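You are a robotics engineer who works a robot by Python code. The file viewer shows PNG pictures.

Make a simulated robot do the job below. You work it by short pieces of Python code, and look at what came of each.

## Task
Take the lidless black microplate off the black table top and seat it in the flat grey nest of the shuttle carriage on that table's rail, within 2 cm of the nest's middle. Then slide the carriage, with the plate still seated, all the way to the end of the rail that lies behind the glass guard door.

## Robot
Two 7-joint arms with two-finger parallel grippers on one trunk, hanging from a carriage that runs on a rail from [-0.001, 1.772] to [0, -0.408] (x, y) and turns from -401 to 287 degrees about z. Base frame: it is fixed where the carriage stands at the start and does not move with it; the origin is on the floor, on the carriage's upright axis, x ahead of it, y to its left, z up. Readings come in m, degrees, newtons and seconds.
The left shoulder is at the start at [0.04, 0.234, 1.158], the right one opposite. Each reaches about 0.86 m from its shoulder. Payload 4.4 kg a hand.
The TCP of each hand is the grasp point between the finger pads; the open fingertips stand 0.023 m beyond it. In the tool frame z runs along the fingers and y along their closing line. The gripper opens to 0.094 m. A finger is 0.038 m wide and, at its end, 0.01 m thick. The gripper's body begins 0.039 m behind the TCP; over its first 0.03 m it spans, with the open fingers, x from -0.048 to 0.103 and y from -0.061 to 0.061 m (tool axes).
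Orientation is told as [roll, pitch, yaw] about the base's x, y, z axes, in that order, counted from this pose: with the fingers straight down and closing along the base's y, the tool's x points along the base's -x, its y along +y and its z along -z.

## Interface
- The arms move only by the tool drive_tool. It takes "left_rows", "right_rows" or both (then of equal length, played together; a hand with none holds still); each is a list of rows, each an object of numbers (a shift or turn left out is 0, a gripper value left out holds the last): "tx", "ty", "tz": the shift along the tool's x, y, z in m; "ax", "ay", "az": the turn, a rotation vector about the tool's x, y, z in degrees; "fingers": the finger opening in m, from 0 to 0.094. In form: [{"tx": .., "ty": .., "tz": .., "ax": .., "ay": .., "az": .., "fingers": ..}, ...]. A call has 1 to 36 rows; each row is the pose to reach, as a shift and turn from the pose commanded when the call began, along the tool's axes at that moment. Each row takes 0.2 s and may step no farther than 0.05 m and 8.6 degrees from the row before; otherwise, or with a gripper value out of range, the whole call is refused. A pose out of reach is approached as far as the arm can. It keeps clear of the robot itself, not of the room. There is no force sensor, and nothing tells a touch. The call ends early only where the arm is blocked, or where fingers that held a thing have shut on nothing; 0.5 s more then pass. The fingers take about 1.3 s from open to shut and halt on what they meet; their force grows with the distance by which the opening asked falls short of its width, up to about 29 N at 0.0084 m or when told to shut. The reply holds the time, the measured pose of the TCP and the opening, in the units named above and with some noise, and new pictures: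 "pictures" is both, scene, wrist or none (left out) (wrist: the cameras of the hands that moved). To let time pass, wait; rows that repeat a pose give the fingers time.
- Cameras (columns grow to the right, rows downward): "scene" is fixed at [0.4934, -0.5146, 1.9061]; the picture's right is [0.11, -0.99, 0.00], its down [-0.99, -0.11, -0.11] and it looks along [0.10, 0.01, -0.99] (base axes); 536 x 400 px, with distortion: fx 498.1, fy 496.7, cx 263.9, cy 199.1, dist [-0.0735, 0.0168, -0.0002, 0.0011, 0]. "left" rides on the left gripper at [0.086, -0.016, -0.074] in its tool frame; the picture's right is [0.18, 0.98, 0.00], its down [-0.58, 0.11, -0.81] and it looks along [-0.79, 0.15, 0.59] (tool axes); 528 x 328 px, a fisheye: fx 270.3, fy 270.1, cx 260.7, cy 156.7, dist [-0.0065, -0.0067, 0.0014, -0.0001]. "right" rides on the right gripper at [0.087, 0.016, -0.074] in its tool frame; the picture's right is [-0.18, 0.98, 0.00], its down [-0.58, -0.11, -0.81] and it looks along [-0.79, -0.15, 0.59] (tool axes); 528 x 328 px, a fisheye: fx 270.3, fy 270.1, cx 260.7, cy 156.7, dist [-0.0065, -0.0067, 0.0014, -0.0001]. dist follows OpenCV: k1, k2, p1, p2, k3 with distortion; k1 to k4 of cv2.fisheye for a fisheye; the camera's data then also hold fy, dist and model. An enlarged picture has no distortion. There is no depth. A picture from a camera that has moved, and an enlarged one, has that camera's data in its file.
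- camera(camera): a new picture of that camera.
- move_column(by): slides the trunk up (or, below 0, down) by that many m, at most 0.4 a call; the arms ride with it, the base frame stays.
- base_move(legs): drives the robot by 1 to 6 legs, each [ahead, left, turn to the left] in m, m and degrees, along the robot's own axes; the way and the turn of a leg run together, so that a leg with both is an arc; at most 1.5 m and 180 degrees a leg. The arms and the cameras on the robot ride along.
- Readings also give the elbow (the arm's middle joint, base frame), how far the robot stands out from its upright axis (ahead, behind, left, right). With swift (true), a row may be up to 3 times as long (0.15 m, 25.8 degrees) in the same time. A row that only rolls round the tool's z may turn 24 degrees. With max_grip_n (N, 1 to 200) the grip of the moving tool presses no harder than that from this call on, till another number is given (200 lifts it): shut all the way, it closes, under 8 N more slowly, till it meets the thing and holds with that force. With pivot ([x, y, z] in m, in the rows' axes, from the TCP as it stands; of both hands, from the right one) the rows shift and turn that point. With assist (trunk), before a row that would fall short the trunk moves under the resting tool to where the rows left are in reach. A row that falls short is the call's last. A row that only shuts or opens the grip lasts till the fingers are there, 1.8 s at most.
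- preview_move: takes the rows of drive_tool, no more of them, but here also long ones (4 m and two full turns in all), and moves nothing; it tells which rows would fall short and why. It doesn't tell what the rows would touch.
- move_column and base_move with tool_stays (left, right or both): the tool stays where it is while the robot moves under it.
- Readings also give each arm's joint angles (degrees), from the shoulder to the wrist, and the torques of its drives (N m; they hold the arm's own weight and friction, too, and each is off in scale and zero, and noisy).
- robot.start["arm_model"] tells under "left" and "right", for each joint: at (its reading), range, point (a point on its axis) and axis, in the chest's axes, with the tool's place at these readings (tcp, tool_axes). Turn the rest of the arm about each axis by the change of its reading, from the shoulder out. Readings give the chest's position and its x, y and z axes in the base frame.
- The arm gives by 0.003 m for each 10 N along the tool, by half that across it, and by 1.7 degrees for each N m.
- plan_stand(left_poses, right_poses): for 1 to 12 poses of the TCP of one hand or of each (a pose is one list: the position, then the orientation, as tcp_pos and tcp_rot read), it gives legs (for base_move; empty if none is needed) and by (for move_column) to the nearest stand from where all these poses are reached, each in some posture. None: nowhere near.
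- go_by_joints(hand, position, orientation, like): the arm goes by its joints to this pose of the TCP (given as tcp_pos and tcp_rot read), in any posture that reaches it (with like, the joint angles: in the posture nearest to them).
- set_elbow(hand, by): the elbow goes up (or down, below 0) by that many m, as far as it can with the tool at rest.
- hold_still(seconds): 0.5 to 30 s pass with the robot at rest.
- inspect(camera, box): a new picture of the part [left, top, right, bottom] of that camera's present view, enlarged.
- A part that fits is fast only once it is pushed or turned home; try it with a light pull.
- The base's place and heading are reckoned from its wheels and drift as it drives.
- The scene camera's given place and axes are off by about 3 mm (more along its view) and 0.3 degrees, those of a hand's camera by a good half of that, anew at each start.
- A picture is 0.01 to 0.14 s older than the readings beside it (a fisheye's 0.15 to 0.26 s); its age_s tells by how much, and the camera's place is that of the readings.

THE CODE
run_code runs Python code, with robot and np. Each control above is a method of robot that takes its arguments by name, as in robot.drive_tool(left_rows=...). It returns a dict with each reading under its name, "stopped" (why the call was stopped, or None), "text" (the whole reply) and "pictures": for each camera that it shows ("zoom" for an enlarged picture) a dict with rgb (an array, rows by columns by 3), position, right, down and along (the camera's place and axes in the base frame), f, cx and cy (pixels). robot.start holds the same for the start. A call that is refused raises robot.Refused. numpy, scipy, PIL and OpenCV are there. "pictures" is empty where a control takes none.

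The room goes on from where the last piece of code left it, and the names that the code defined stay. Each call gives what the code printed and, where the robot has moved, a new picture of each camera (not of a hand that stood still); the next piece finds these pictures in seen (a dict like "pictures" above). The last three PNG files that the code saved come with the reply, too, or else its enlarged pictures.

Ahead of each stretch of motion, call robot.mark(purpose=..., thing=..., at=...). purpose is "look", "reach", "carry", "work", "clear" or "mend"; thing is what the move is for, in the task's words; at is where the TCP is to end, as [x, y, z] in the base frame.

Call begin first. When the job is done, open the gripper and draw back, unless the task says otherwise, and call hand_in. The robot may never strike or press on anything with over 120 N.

Request:
begin()

```text
The code runs in /workdir/runs/start0.
time_s: 0.0
left_tcp_pos: [0.4418, -0.0803, 1.174]
left_tcp_rot: [0.0, -0.1, 0.1]
left_width: 0.094
left_joint angles: [93.9, 1.1, -64.9, 89.9, 94.2, -115.2, 90.6]
left_joint torques: [19.8, -1.09, 7.74, 0.69, -0.01, -0.11, 0.21]
left_elbow: [0.4151, 0.2127, 1.1997]
right_tcp_pos: [0.3515, -0.3639, 1.1196]
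right_tcp_rot: [-0.1, -0.1, 0.0]
right_width: 0.094
right_joint angles: [70.0, 74.1, -42.4, 129.3, 104.4, -115.2, 56.1]
right_joint torques: [10.7, 6.13, 7.28, -0.99, 0.04, 0.0, 0.09]
right_elbow: [0.1613, -0.5901, 1.1396]
trunk travel left (down, up): [-0.295, 0.475]
robot x, y, heading: [-0.0033, 0.0022, -0.2]
stands out: [0.498, 0.094, 0.303, 0.667]
chest position: [-0.0005, -0.0004, 1.1579]
chest axes: [[1.0, 0.0, 0.0], [0.0, 1.0, 0.0], [0.0, 0.0, 1.0]]
at 0 s; pictures: scene, right, left
```

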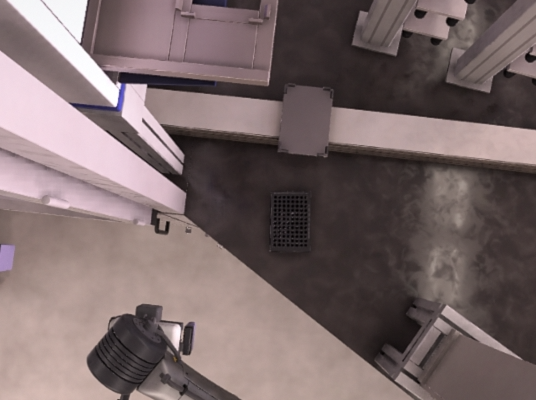

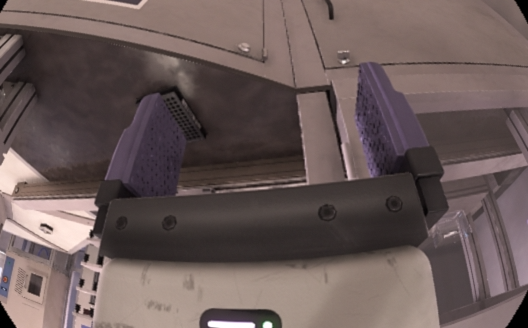

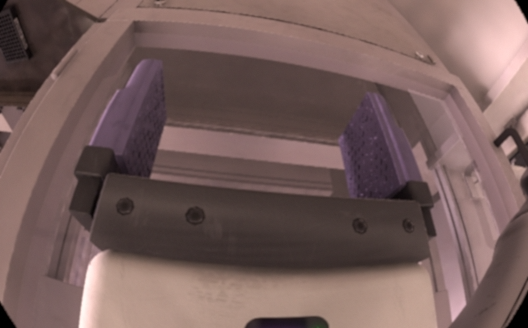

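```python
print(robot.start['text'])
for k,v in robot.start.items():
    if k not in('pictures','text'): print(k,v)
for k,v in robot.start['pictures'].items():
    print(k,{a:b for a,b in v.items() if a!='rgb'})
from PIL import Image
for k,v in robot.start['pictures'].items():
    Image.fromarray(v['rgb']).resize((v['rgb'].shape[1]*2,v['rgb'].shape[0]*2),Image.LANCZOS).save(k+'0.png')
```

```text
time_s: 0.0
left_tcp_pos: [0.4418, -0.0803, 1.174]
left_tcp_rot: [0.0, -0.1, 0.1]
left_width: 0.094
left_joint angles: [93.9, 1.1, -64.9, 89.9, 94.2, -115.2, 90.6]
left_joint torques: [19.8, -1.09, 7.74, 0.69, -0.01, -0.11, 0.21]
left_elbow: [0.4151, 0.2127, 1.1997]
right_tcp_pos: [0.3515, -0.3639, 1.1196]
right_tcp_rot: [-0.1, -0.1, 0.0]
right_width: 0.094
right_joint angles: [70.0, 74.1, -42.4, 129.3, 104.4, -115.2, 56.1]
right_joint torques: [10.7, 6.13, 7.28, -0.99, 0.04, 0.0, 0.09]
right_elbow: [0.1613, -0.5901, 1.1396]
trunk travel left (down, up): [-0.295, 0.475]
robot x, y, heading: [-0.0033, 0.0022, -0.2]
stands out: [0.498, 0.094, 0.303, 0.667]
chest position: [-0.0005, -0.0004, 1.1579]
chest axes: [[1.0, 0.0, 0.0], [0.0, 1.0, 0.0], [0.0, 0.0, 1.0]]
stopped None
time_s 0.0
left_tcp_pos [0.4418, -0.0803, 1.174]
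left_tcp_rot [0.0, -0.1, 0.1]
left_width 0.094
left_joint angles [93.9, 1.1, -64.9, 89.9, 94.2, -115.2, 90.6]
left_joint torques [19.8, -1.09, 7.74, 0.69, -0.01, -0.11, 0.21]
left_elbow [0.4151, 0.2127, 1.1997]
right_tcp_pos [0.3515, -0.3639, 1.1196]
right_tcp_rot [-0.1, -0.1, 0.0]
right_width 0.094
right_joint angles [70.0, 74.1, -42.4, 129.3, 104.4, -115.2, 56.1]
right_joint torques [10.7, 6.13, 7.28, -0.99, 0.04, 0.0, 0.09]
right_elbow [0.1613, -0.5901, 1.1396]
trunk travel left (down, up) [-0.295, 0.475]
robot x, y, heading [-0.0033, 0.0022, -0.2]
stands out [0.498, 0.094, 0.303, 0.667]
chest position [-0.0005, -0.0004, 1.1579]
chest axes [[1.0, 0.0, 0.0], [0.0, 1.0, 0.0], [0.0, 0.0, 1.0]]
arm_model {'left': {'at': [93.86, 1.07, -64.86, 89.86, 94.2, -115.17, 90.6], 'range': [[-66.0, 170.0], [-23.0, 147.0], [-147.0, 147.0], [2.0, 144.0], [-164.0, 164.0], [-115.0, 115.0], [-172.0, 172.0]], 'point': [[0.04, 0.1614, 0.0], [0.04, 0.2344, 0.0], [0.1521, 0.2364, 0.0076], [0.4132, 0.213, 0.0385], [0.4434, 0.1194, 0.0849], [0.4414, -0.0809, 0.179], [0.4414, -0.0809, 0.124]], 'axis': [[0.0, -1.0, 0.0], [-0.0673, 0.0, 0.9977], [-0.9976, -0.0187, -0.0673], [0.0688, -0.4248, -0.9027], [0.0093, 0.9051, -0.4252], [-0.9999, 0.0103, 0.0001], [0.0001, -0.0001, 1.0]], 'slides': [False, False, False, False, False, False, False], 'tcp': [0.4414, -0.0809, 0.017], 'tool_axes': [[-1.0, -0.0001, 0.0001], [-0.0001, 1.0, 0.0001], [-0.0001, 0.0001, -1.0]]}, 'right': {'at': [70.03, 74.1, -42.43, 129.32, 104.44, -115.16, 56.1], 'range': [[-66.0, 170.0], [-23.0, 147.0], [-147.0, 147.0], [2.0, 144.0], [-164.0, 164.0], [-115.0, 115.0], [-172.0, 172.0]], 'point': [[0.04, -0.1614, 0.0], [0.04, -0.2343, 0.0], [0.0689, -0.3424, -0.0105], [0.1634, -0.5887, -0.0203], [0.2391, -0.53, 0.031], [0.3506, -0.3635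, 0.125], [0.3507, -0.3635, 0.07]], 'axis': [[0.0, -1.0, 0.0], [-0.3416, 0.0, -0.9398], [0.2575, -0.9617, -0.0936], [-0.4367, -0.2022, 0.8766], [0.5037, 0.7524, 0.4245], [0.8307, -0.5567, 0.0009], [0.0004, -0.0011, -1.0]], 'slides': [False, False, False, False, False, False, False], 'tcp': [0.3507, -0.3636, -0.037], 'tool_axes': [[-1.0, -0.0012, -0.0004], [-0.0012, 1.0, -0.0011], [0.0004, -0.0011, -1.0]]}}
scene {'position': array([ 0.4934, -0.5146,  1.9061]), 'right': array([ 0.107 , -0.9943,  0.    ]), 'down': array([-0.9887, -0.1064, -0.1054]), 'along': array([ 0.1048,  0.0113, -0.9944]), 'f': 498.1, 'cx': 263.9, 'cy': 199.1, 'fy': 496.7, 'dist': array([-0.0735,  0.0168, -0.0002,  0.0011,  0.    ]), 'model': 'radial', 'age_s': 0.043}
right {'position': array([ 0.2641, -0.3481,  1.1958]), 'right': array([ 1.829e-01,  9.831e-01, -1.000e-04]), 'down': array([ 0.5811, -0.1081,  0.8066]), 'along': array([ 0.793 , -0.1476, -0.5912]), 'f': 270.3, 'cx': 260.7, 'cy': 156.7, 'fy': 270.1, 'dist': array([-0.0065, -0.0067,  0.0014, -0.0001]), 'model': 'fisheye', 'age_s': 0.181}
left {'position': array([ 0.3546, -0.0974,  1.2505]), 'right': array([-0.1836,  0.983 ,  0.0016]), 'down': array([0.581 , 0.1072, 0.8068]), 'along': array([ 0.7929,  0.1491, -0.5909]), 'f': 270.3, 'cx': 260.7, 'cy': 156.7, 'fy': 270.1, 'dist': array([-0.0065, -0.0067,  0.0014, -0.0001]), 'model': 'fisheye', 'age_s': 0.206}
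at 0 s; pictures: scene0.png, right0.png, left0.png
```

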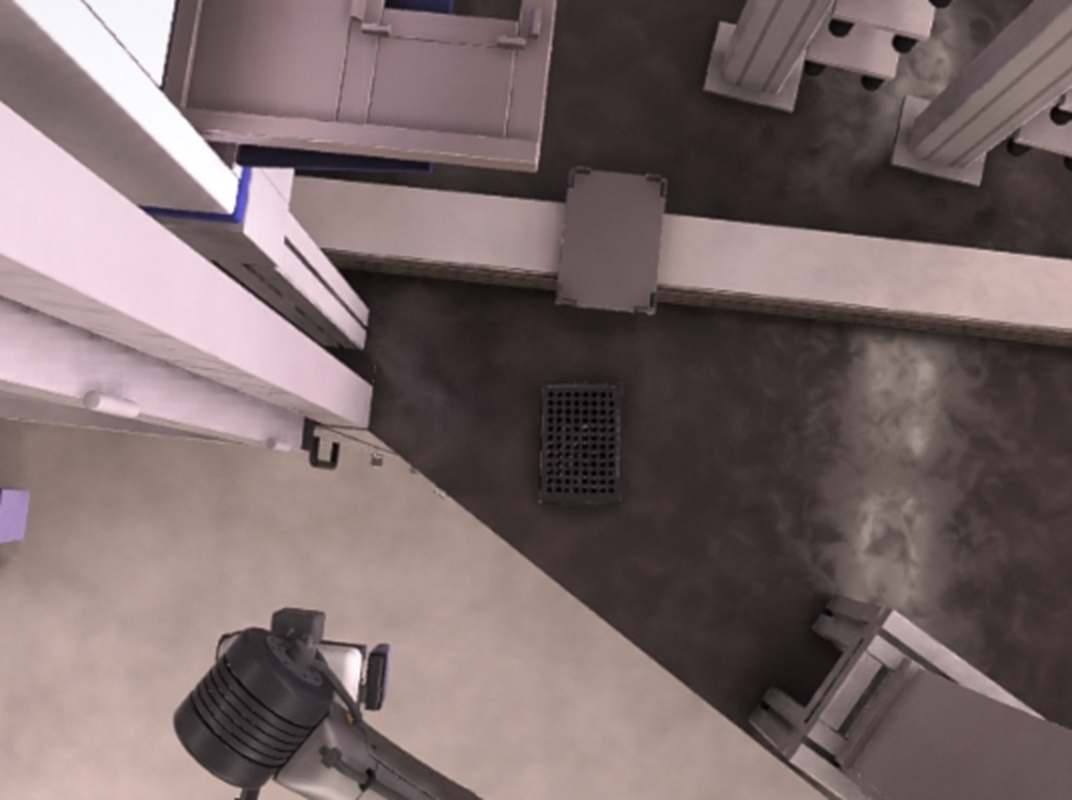

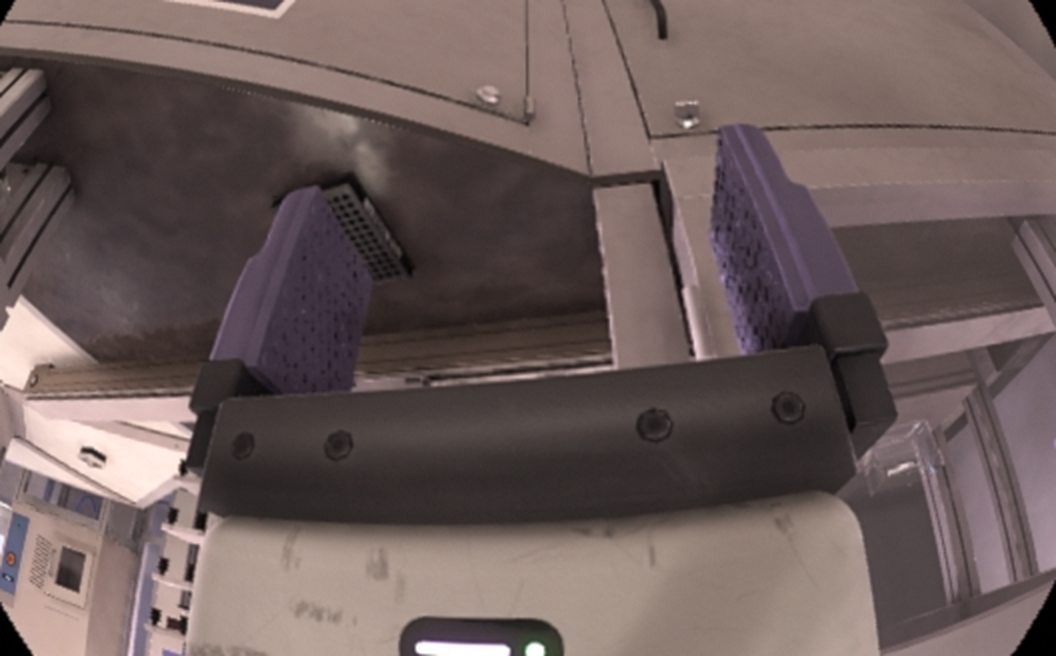

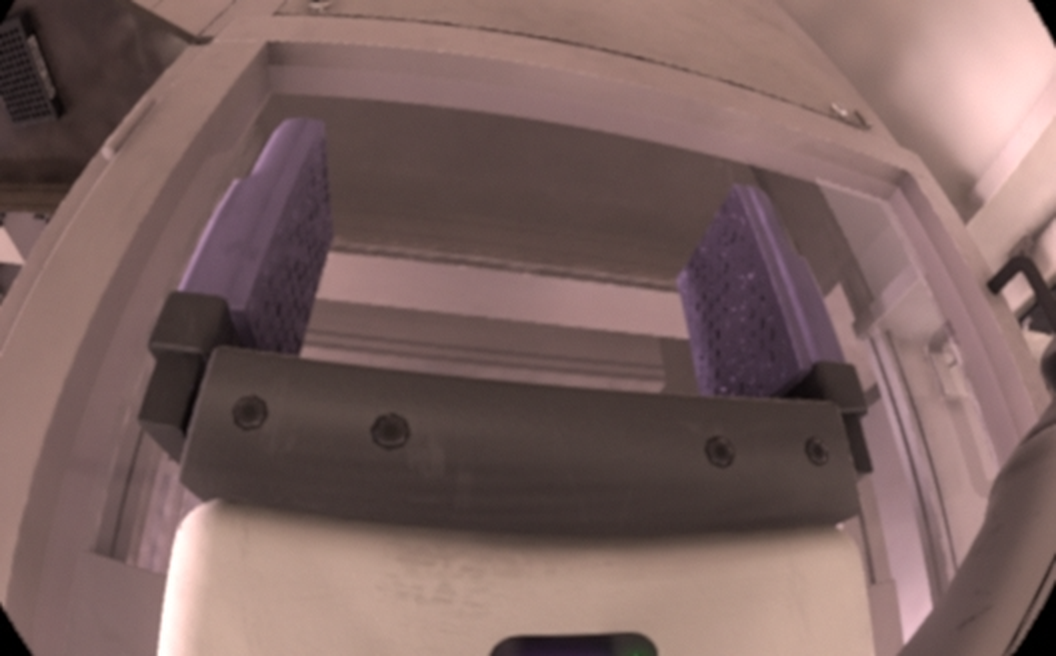

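```python
def sv(p,name,rot=False,scale=1):
    im=Image.fromarray(p['rgb'])
    if rot: im=im.rotate(180)
    if scale!=1: im=im.resize((int(im.width*scale),int(im.height*scale)),Image.LANCZOS)
    im.save(name)
Z={}
for n,b in dict(plate=[245,180,335,265],nest=[260,75,350,165],guard=[60,40,260,240]).items():
    r=robot.inspect(camera='scene',box=b)
    Z[n]=r['pictures']['zoom']
    print({a:(b if a!='rgb' else b.shape) for a,b in Z[n].items()})
    sv(Z[n],n+'.png')
```

```text
{'position': array([ 0.4934, -0.5146,  1.9061]), 'right': array([ 0.107 , -0.9943,  0.    ]), 'down': array([-0.9887, -0.1064, -0.1054]), 'along': array([ 0.1048,  0.0113, -0.9944]), 'f': 2307.7, 'cx': 146.7, 'cy': 88.7, 'age_s': 0.043, 'rgb': (396, 536, 3)}
{'position': array([ 0.4934, -0.5146,  1.9061]), 'right': array([ 0.107 , -0.9943,  0.    ]), 'down': array([-0.9887, -0.1064, -0.1054]), 'along': array([ 0.1048,  0.0113, -0.9944]), 'f': 2163.7, 'cx': 88.5, 'cy': 544.0, 'age_s': 0.043, 'rgb': (396, 536, 3)}
{'position': array([ 0.4934, -0.5146,  1.9061]), 'right': array([ 0.107 , -0.9943,  0.    ]), 'down': array([-0.9887, -0.1064, -0.1054]), 'along': array([ 0.1048,  0.0113, -0.9944]), 'f': 963.8, 'cx': 473.2, 'cy': 315.0, 'age_s': 0.043, 'rgb': (396, 536, 3)}
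at 0 s; pictures: plate.png, nest.png, guard.png
```

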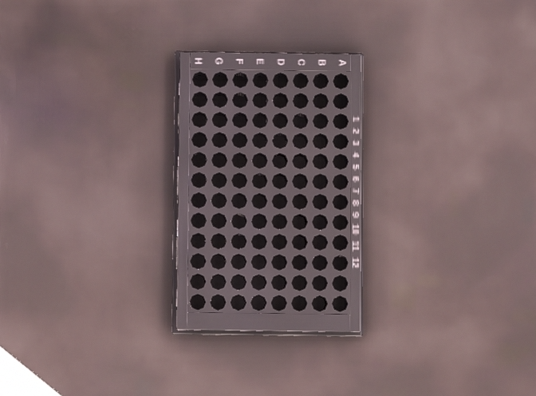

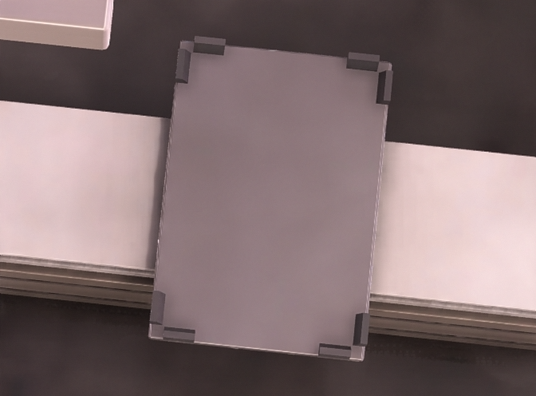

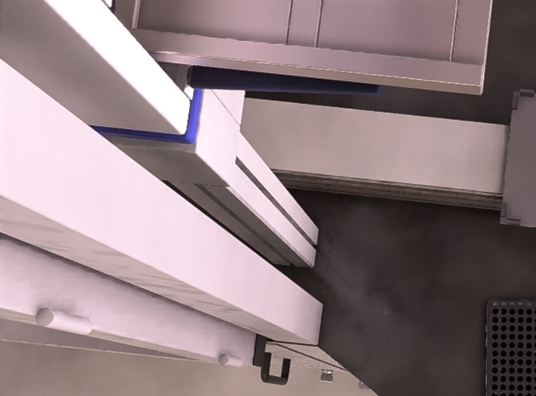

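```python
import cv2
P0=robot.start['pictures']
def undist(p,f=300,size=(1200,900),look=None,up=np.array([0,0,1.])):
    # reproject fisheye to pinhole view with world-up
    al=p['along'] if look is None else np.array(look,float)
    al=al/np.linalg.norm(al)
    rt=np.cross(al,up); rt/=np.linalg.norm(rt); dn=np.cross(al,rt)
    u,v=np.meshgrid(np.arange(size[0])-size[0]/2,np.arange(size[1])-size[1]/2)
    d=al+u[...,None]/f*rt+v[...,None]/f*dn
    uv=proj(p,p['position']+d.reshape(-1,3)).reshape(size[1],size[0],2).astype(np.float32)
    im=cv2.remap(p['rgb'],uv[...,0],uv[...,1],cv2.INTER_CUBIC)
    return dict(rgb=im,position=p['position'],right=rt,down=dn,along=al,f=f,cx=size[0]/2,cy=size[1]/2)
def Rm(p): return np.array([p['right'],p['down'],p['along']])
def proj(p,X):
    X=np.atleast_2d(np.array(X,float))
    c=(X-p['position'])@Rm(p).T
    fy=p.get('fy',p['f'])
    m=p.get('model')
    if m=='fisheye':
        r=np.hypot(c[:,0],c[:,1])+1e-12; th=np.arctan2(r,c[:,2]); k=p['dist']
        td=th*(1+k[0]*th**2+k[1]*th**4+k[2]*th**6+k[3]*th**8)
        x=td*c[:,0]/r;y=td*c[:,1]/r
    else:
        x=c[:,0]/c[:,2];y=c[:,1]/c[:,2]
        if m=='radial':
            k1,k2,p1,p2,k3=p['dist'];r2=x*x+y*y;s=1+k1*r2+k2*r2**2+k3*r2**3
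            x,y=x*s+2*p1*x*y+p2*(r2+2*x*x),y*s+p1*(r2+2*y*y)+2*p2*x*y
    return np.stack([p['cx']+p['f']*x,p['cy']+fy*y],1)
def ray(p,u,v):
    fy=p.get('fy',p['f']);m=p.get('model')
    x=(u-p['cx'])/p['f'];y=(v-p['cy'])/fy
    if m=='fisheye':
        td=np.hypot(x,y);th=td;k=p['dist']
        for i in range(20): th=td/(1+k[0]*th**2+k[1]*th**4+k[2]*th**6+k[3]*th**8)
        c=np.array([np.sin(th)*x/td,np.sin(th)*y/td,np.cos(th)])
    else:
        if m=='radial':
            K=np.array([[p['f'],0,p['cx']],[0,fy,p['cy']],[0,0,1]])
            x,y=cv2.undistortPoints(np.array([[[u,v]]],float),K,np.array(p['dist']))[0,0]
        c=np.array([x,y,1.])
    d=c@Rm(p); return d/np.linalg.norm(d)
def atp(p,u,v,val,ax=2):
    d=ray(p,u,v); return p['position']+d*(val-p['position'][ax])/d[ax]
def tri(*obs):
    A=np.zeros((3,3));b=np.zeros(3);L=[]
    for p,u,v in obs:
        d=ray(p,u,v);M=np.eye(3)-np.outer(d,d);A+=M;b+=M@p['position'];L.append((M,p['position']))
    X=np.linalg.solve(A,b);return X,[round(float(np.linalg.norm(M@(X-o))),4) for M,o in L]
np.set_printoptions(precision=4,suppress=True)
UL=undist(P0['left'],f=350);UR=undist(P0['right'],f=350)
sv(UL,'ul.png');sv(UR,'ur.png')
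print(atp(Z['plate'],199,79,0.9),atp(Z['plate'],341,80,0.9),atp(Z['plate'],197.5,302,0.9),atp(Z['plate'],339.5,303,0.9))
```

```text
[ 0.6061 -0.5255  0.9   ] [ 0.6124 -0.5875  0.9   ] [ 0.5092 -0.5351  0.9   ] [ 0.5154 -0.5964  0.9   ]
at 0 s; pictures: ul.png, ur.png
```

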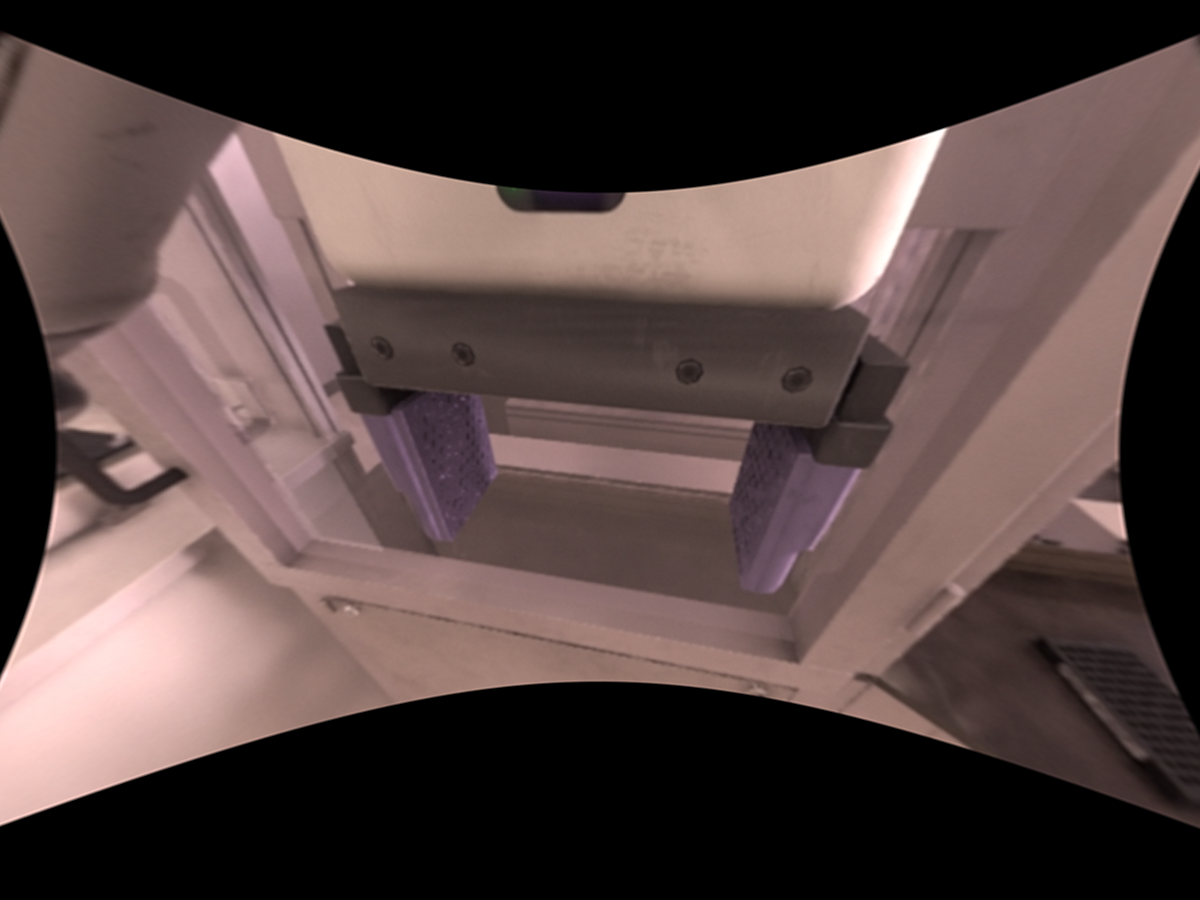

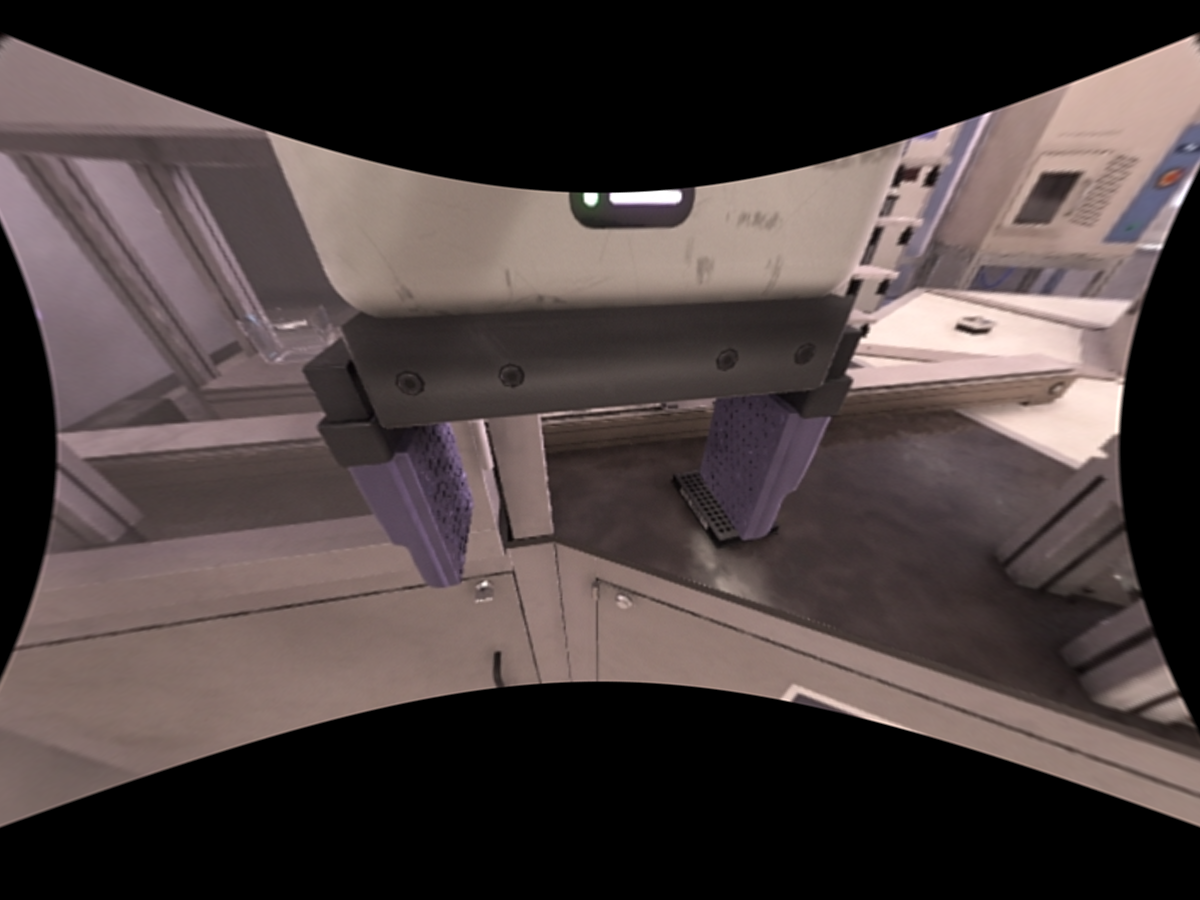

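```python
def insp(cam,box,name,scale=2):
    r=robot.inspect(camera=cam,box=box);p=dict(r['pictures']['zoom'])
    if cam!='scene':
        h,w=p['rgb'].shape[:2]
        p['rgb']=p['rgb'][::-1,::-1].copy();p['right']=-p['right'];p['down']=-p['down'];p['cx']=w-1-p['cx'];p['cy']=h-1-p['cy']
    if scale!=1:
        p['rgb']=cv2.resize(p['rgb'],None,fx=scale,fy=scale,interpolation=cv2.INTER_CUBIC)
        p['f']*=scale;p['cx']=(p['cx']+.5)*scale-.5;p['cy']=(p['cy']+.5)*scale-.5
    Z[name]=p;sv(p,name+'.png');print(name,{a:(b if a!='rgb' else b.shape) for a,b in p.items()});return p
insp('left',[300,60,528,260],'l1');insp('left',[150,60,400,220],'l2');insp('right',[370,60,528,328],'r1')
```

```text
l1 {'position': array([ 0.3546, -0.0974,  1.2505]), 'right': array([ 0.1836, -0.983 , -0.0016]), 'down': array([-0.581 , -0.1072, -0.8068]), 'along': array([ 0.7929,  0.1491, -0.5909]), 'f': 667.6, 'cx': 1152.9, 'cy': 543.9, 'age_s': 0.206, 'rgb': (1056, 1056, 3)}
l2 {'position': array([ 0.3546, -0.0974,  1.2505]), 'right': array([ 0.1836, -0.983 , -0.0016]), 'down': array([-0.581 , -0.1072, -0.8068]), 'along': array([ 0.7929,  0.1491, -0.5909]), 'f': 1000.8, 'cx': 597.9, 'cy': 451.1, 'age_s': 0.206, 'rgb': (1056, 1056, 3)}
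r1 {'position': array([ 0.2641, -0.3481,  1.1958]), 'right': array([-0.1829, -0.9831,  0.0001]), 'down': array([-0.5811,  0.1081, -0.8066]), 'along': array([ 0.793 , -0.1476, -0.5912]), 'f': 382.4, 'cx': 818.9, 'cy': 818.9, 'age_s': 0.181, 'rgb': (1056, 1056, 3)}
at 0 s; pictures: l1.png, l2.png, r1.png
```

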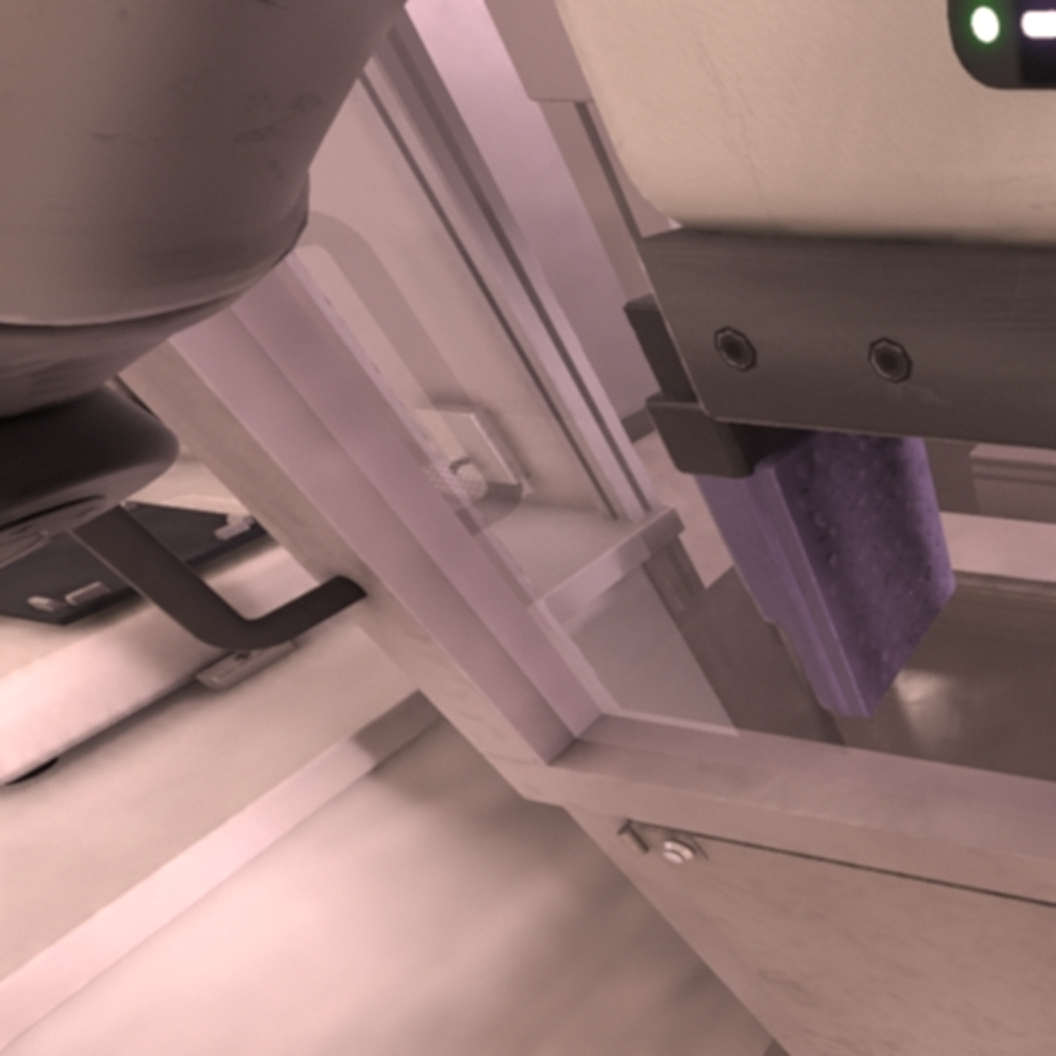

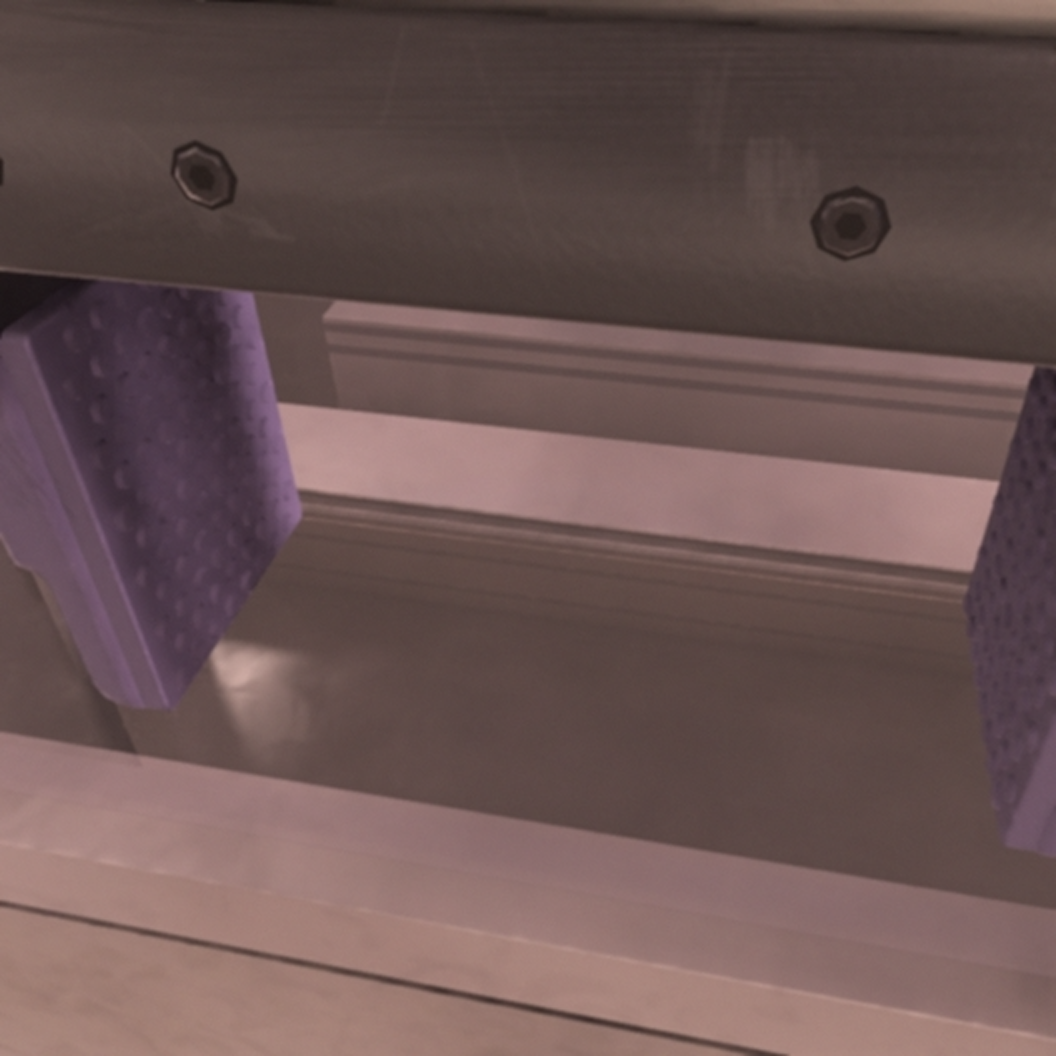

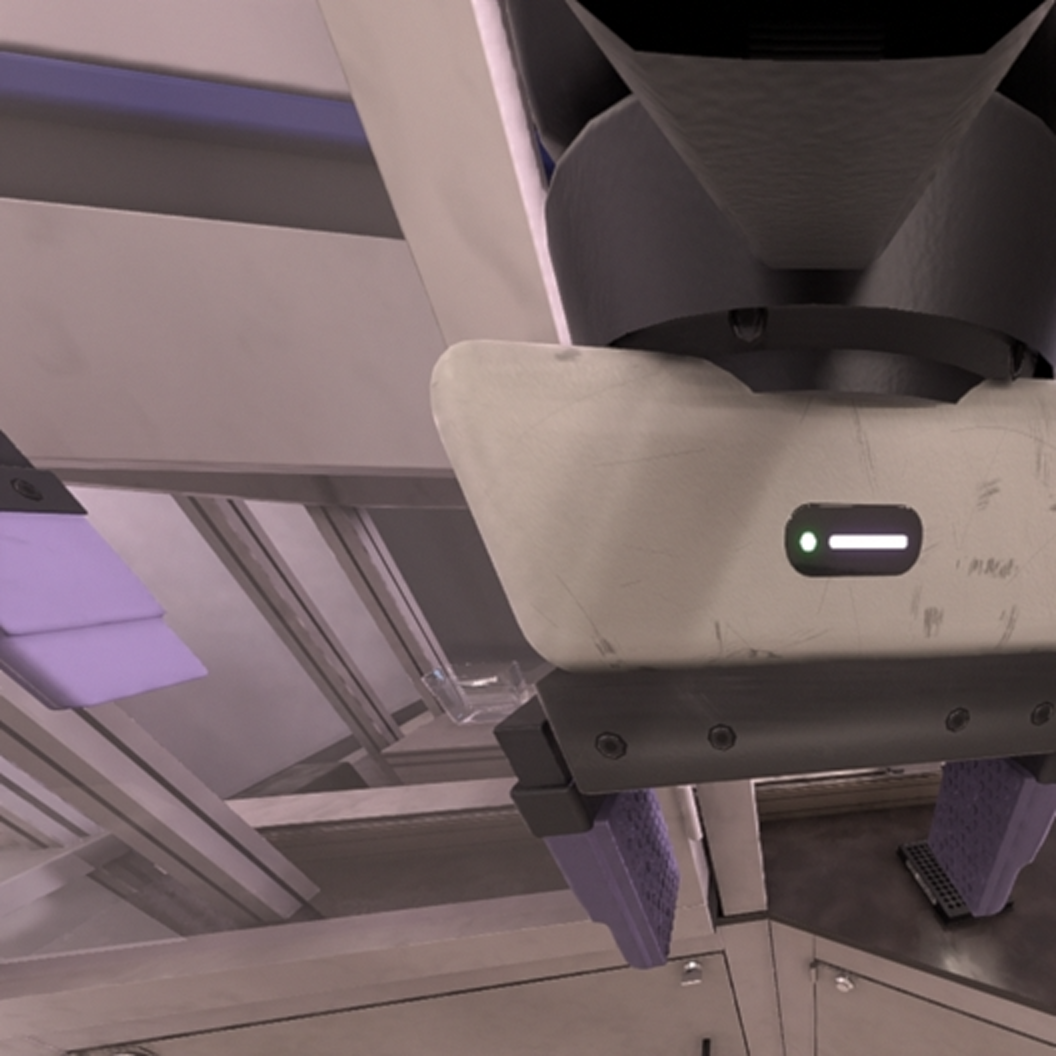

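```python
insp('right',[125,70,225,160],'r2');insp('left',[0,0,70,80],'l3');insp('right',[420,90,528,200],'r3')
```

```text
r2 {'position': array([ 0.2641, -0.3481,  1.1958]), 'right': array([-0.1829, -0.9831,  0.0001]), 'down': array([-0.5811,  0.1081, -0.8066]), 'along': array([ 0.793 , -0.1476, -0.5912]), 'f': 2396.8, 'cx': -320.0999999999999, 'cy': 102.89999999999998, 'age_s': 0.181, 'rgb': (1056, 1056, 3)}
l3 {'position': array([ 0.3546, -0.0974,  1.2505]), 'right': array([ 0.1836, -0.983 , -0.0016]), 'down': array([-0.581 , -0.1072, -0.8068]), 'along': array([ 0.7929,  0.1491, -0.5909]), 'f': 591.4, 'cx': -213.29999999999995, 'cy': -213.29999999999995, 'age_s': 0.206, 'rgb': (1056, 1056, 3)}
r3 {'position': array([ 0.2641, -0.3481,  1.1958]), 'right': array([-0.1829, -0.9831,  0.0001]), 'down': array([-0.5811,  0.1081, -0.8066]), 'along': array([ 0.793 , -0.1476, -0.5912]), 'f': 1107.2, 'cx': 1798.5, 'cy': 444.5, 'age_s': 0.181, 'rgb': (1056, 1056, 3)}
at 0 s; pictures: r2.png, l3.png, r3.png
```

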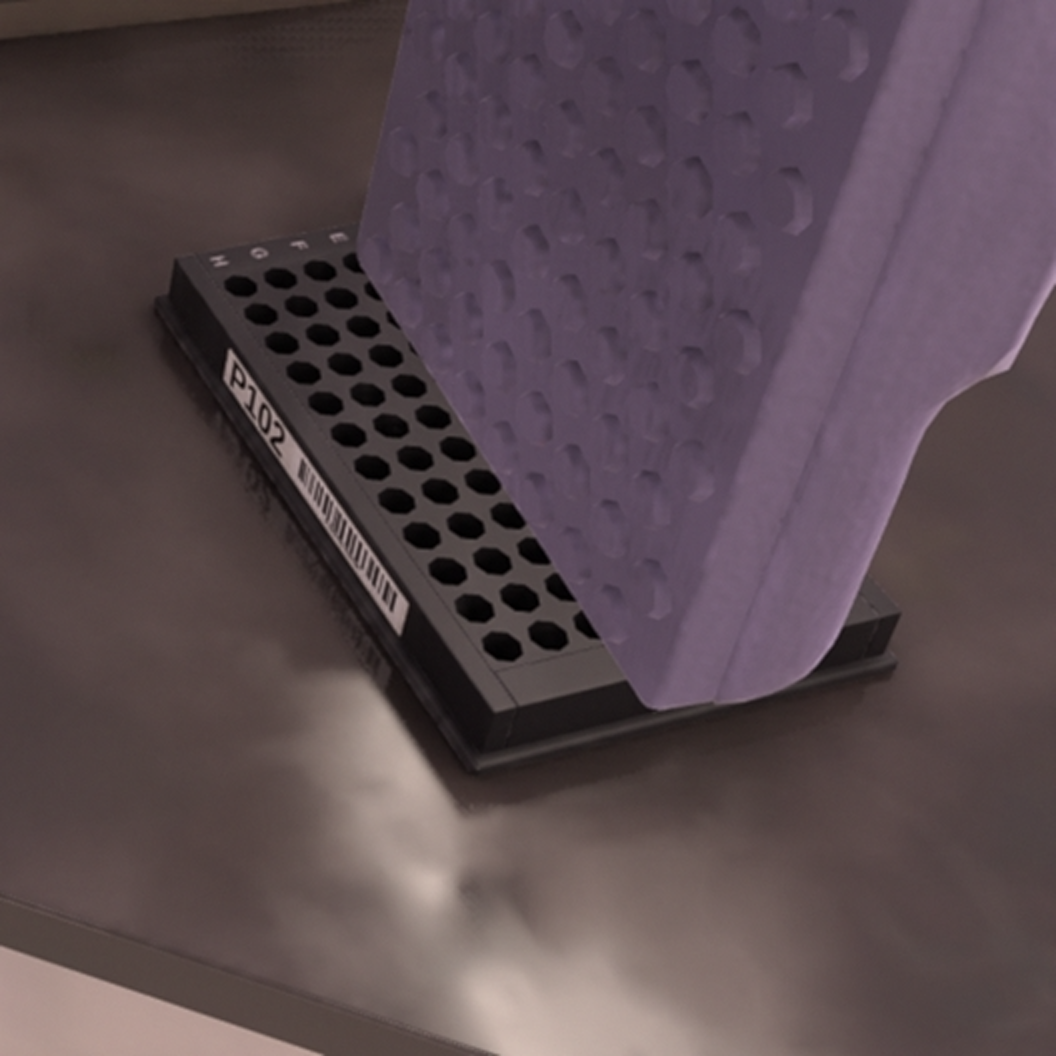

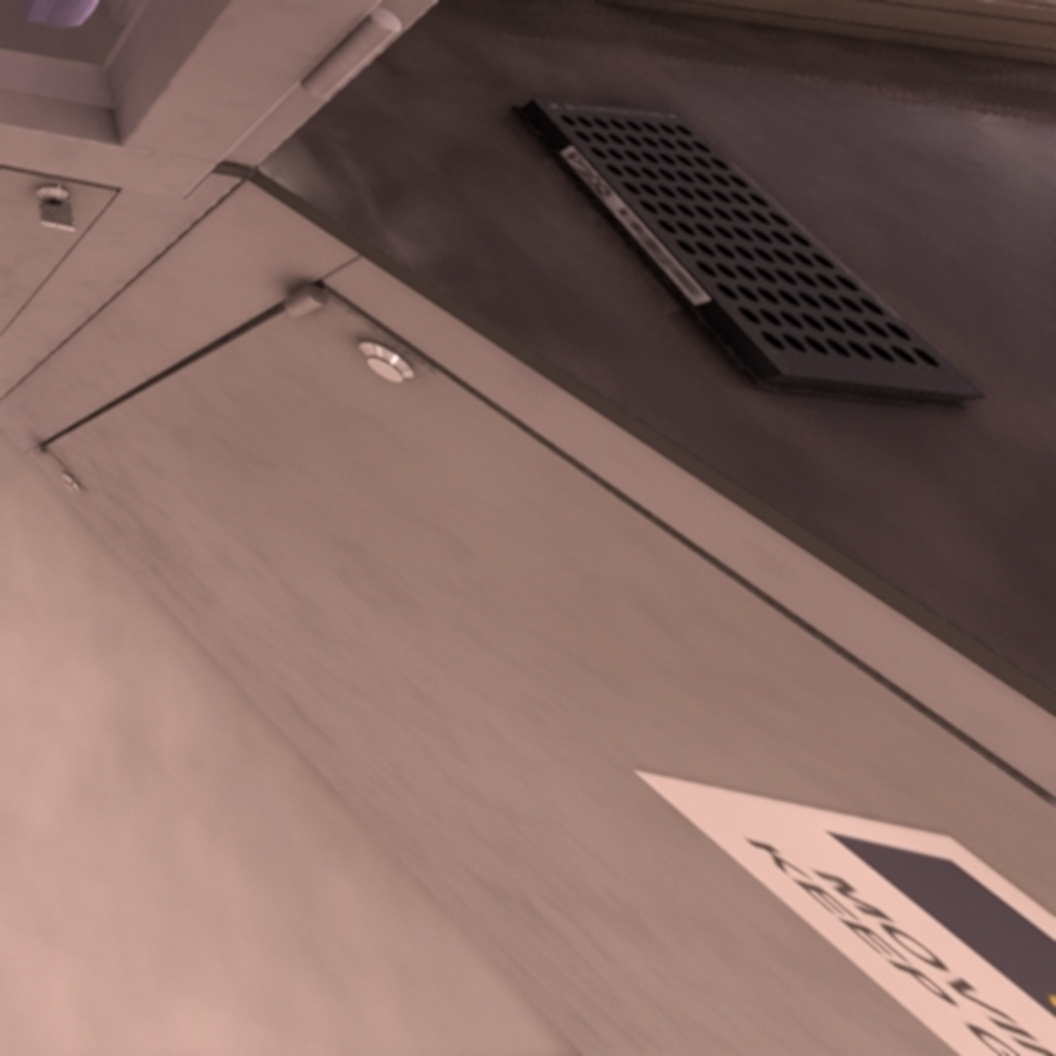

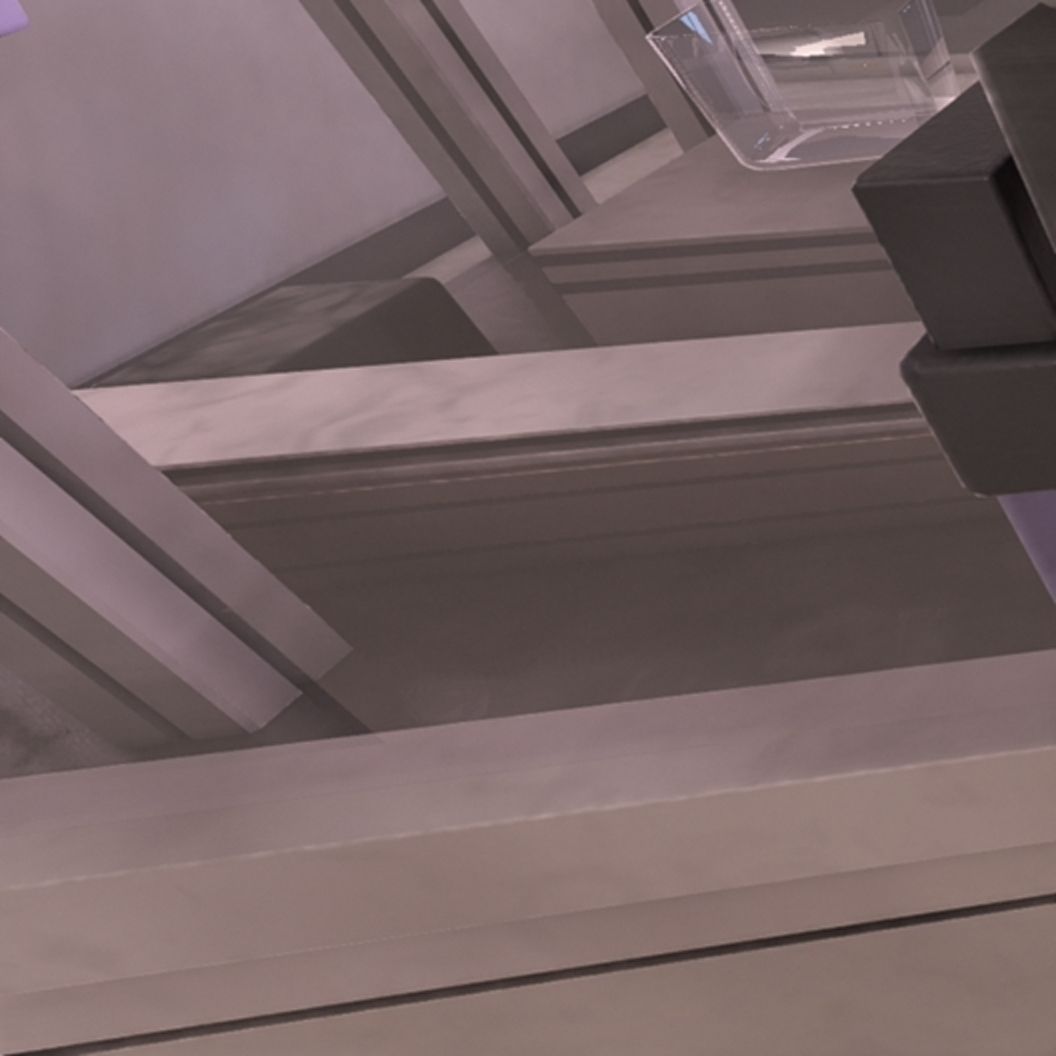

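```python
print(tri((Z['plate'],199,79),(Z['r2'],240,286),(Z['l3'],577,121)))
print(tri((Z['plate'],197.5,302),(Z['r2'],502,647),(Z['l3'],768,341)))
print(tri((Z['plate'],199,79),(Z['r2'],240,286)))
print(tri((Z['plate'],197.5,302),(Z['r2'],502,647)))
print('A12',tri((Z['plate'],339.5,303),(Z['l3'],921,357)))
for z in (0.883,):
    print([atp(Z['r2'],u,v,z) for u,v in [(176,259),(497,711),(901,613)]])
    print([atp(Z['r2'],u,v,z-0.0144) for u,v in [(154,310),(475,775),(895,669)]])
insp('right',[170,150,320,205],'r4');insp('left',[0,80,50,150],'l4');insp('right',[0,140,110,260],'r5')
```

```text
(array([ 0.606 , -0.5269,  0.8809]), [0.0026, 0.001, 0.0023])
(array([ 0.5089, -0.536 ,  0.8775]), [0.0008, 0.0013, 0.0015])
(array([ 0.608 , -0.5267,  0.8783]), [0.0011, 0.0011])
(array([ 0.5092, -0.5359,  0.8791]), [0.0006, 0.0006])
A12 (array([ 0.5149, -0.5986,  0.8765]), [0.001, 0.001])
[array([ 0.6127, -0.5153,  0.883 ]), array([ 0.4933, -0.5271,  0.883 ]), array([ 0.5004, -0.6046,  0.883 ])]
[array([ 0.6139, -0.5128,  0.8686]), array([ 0.492 , -0.5256,  0.8686]), array([ 0.4998, -0.6078,  0.8686])]
r4 {'position': array([ 0.2641, -0.3481,  1.1958]), 'right': array([-0.1829, -0.9831,  0.0001]), 'down': array([-0.5811,  0.1081, -0.8066]), 'along': array([ 0.793 , -0.1476, -0.5912]), 'f': 1823.8, 'cx': 410.5, 'cy': 674.9, 'age_s': 0.181, 'rgb': (1056, 1056, 3)}
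l4 {'position': array([ 0.3546, -0.0974,  1.2505]), 'right': array([ 0.1836, -0.983 , -0.0016]), 'down': array([-0.581 , -0.1072, -0.8068]), 'along': array([ 0.7929,  0.1491, -0.5909]), 'f': 1894.0, 'cx': -1891.5, 'cy': 63.10000000000002, 'age_s': 0.206, 'rgb': (1056, 1056, 3)}
r5 {'position': array([ 0.2641, -0.3481,  1.1958]), 'right': array([-0.1829, -0.9831,  0.0001]), 'down': array([-0.5811,  0.1081, -0.8066]), 'along': array([ 0.793 , -0.1476, -0.5912]), 'f': 1054.8, 'cx': -662.3, 'cy': 817.1, 'age_s': 0.181, 'rgb': (1056, 1056, 3)}
at 0 s; pictures: r4.png, l4.png, r5.png
```

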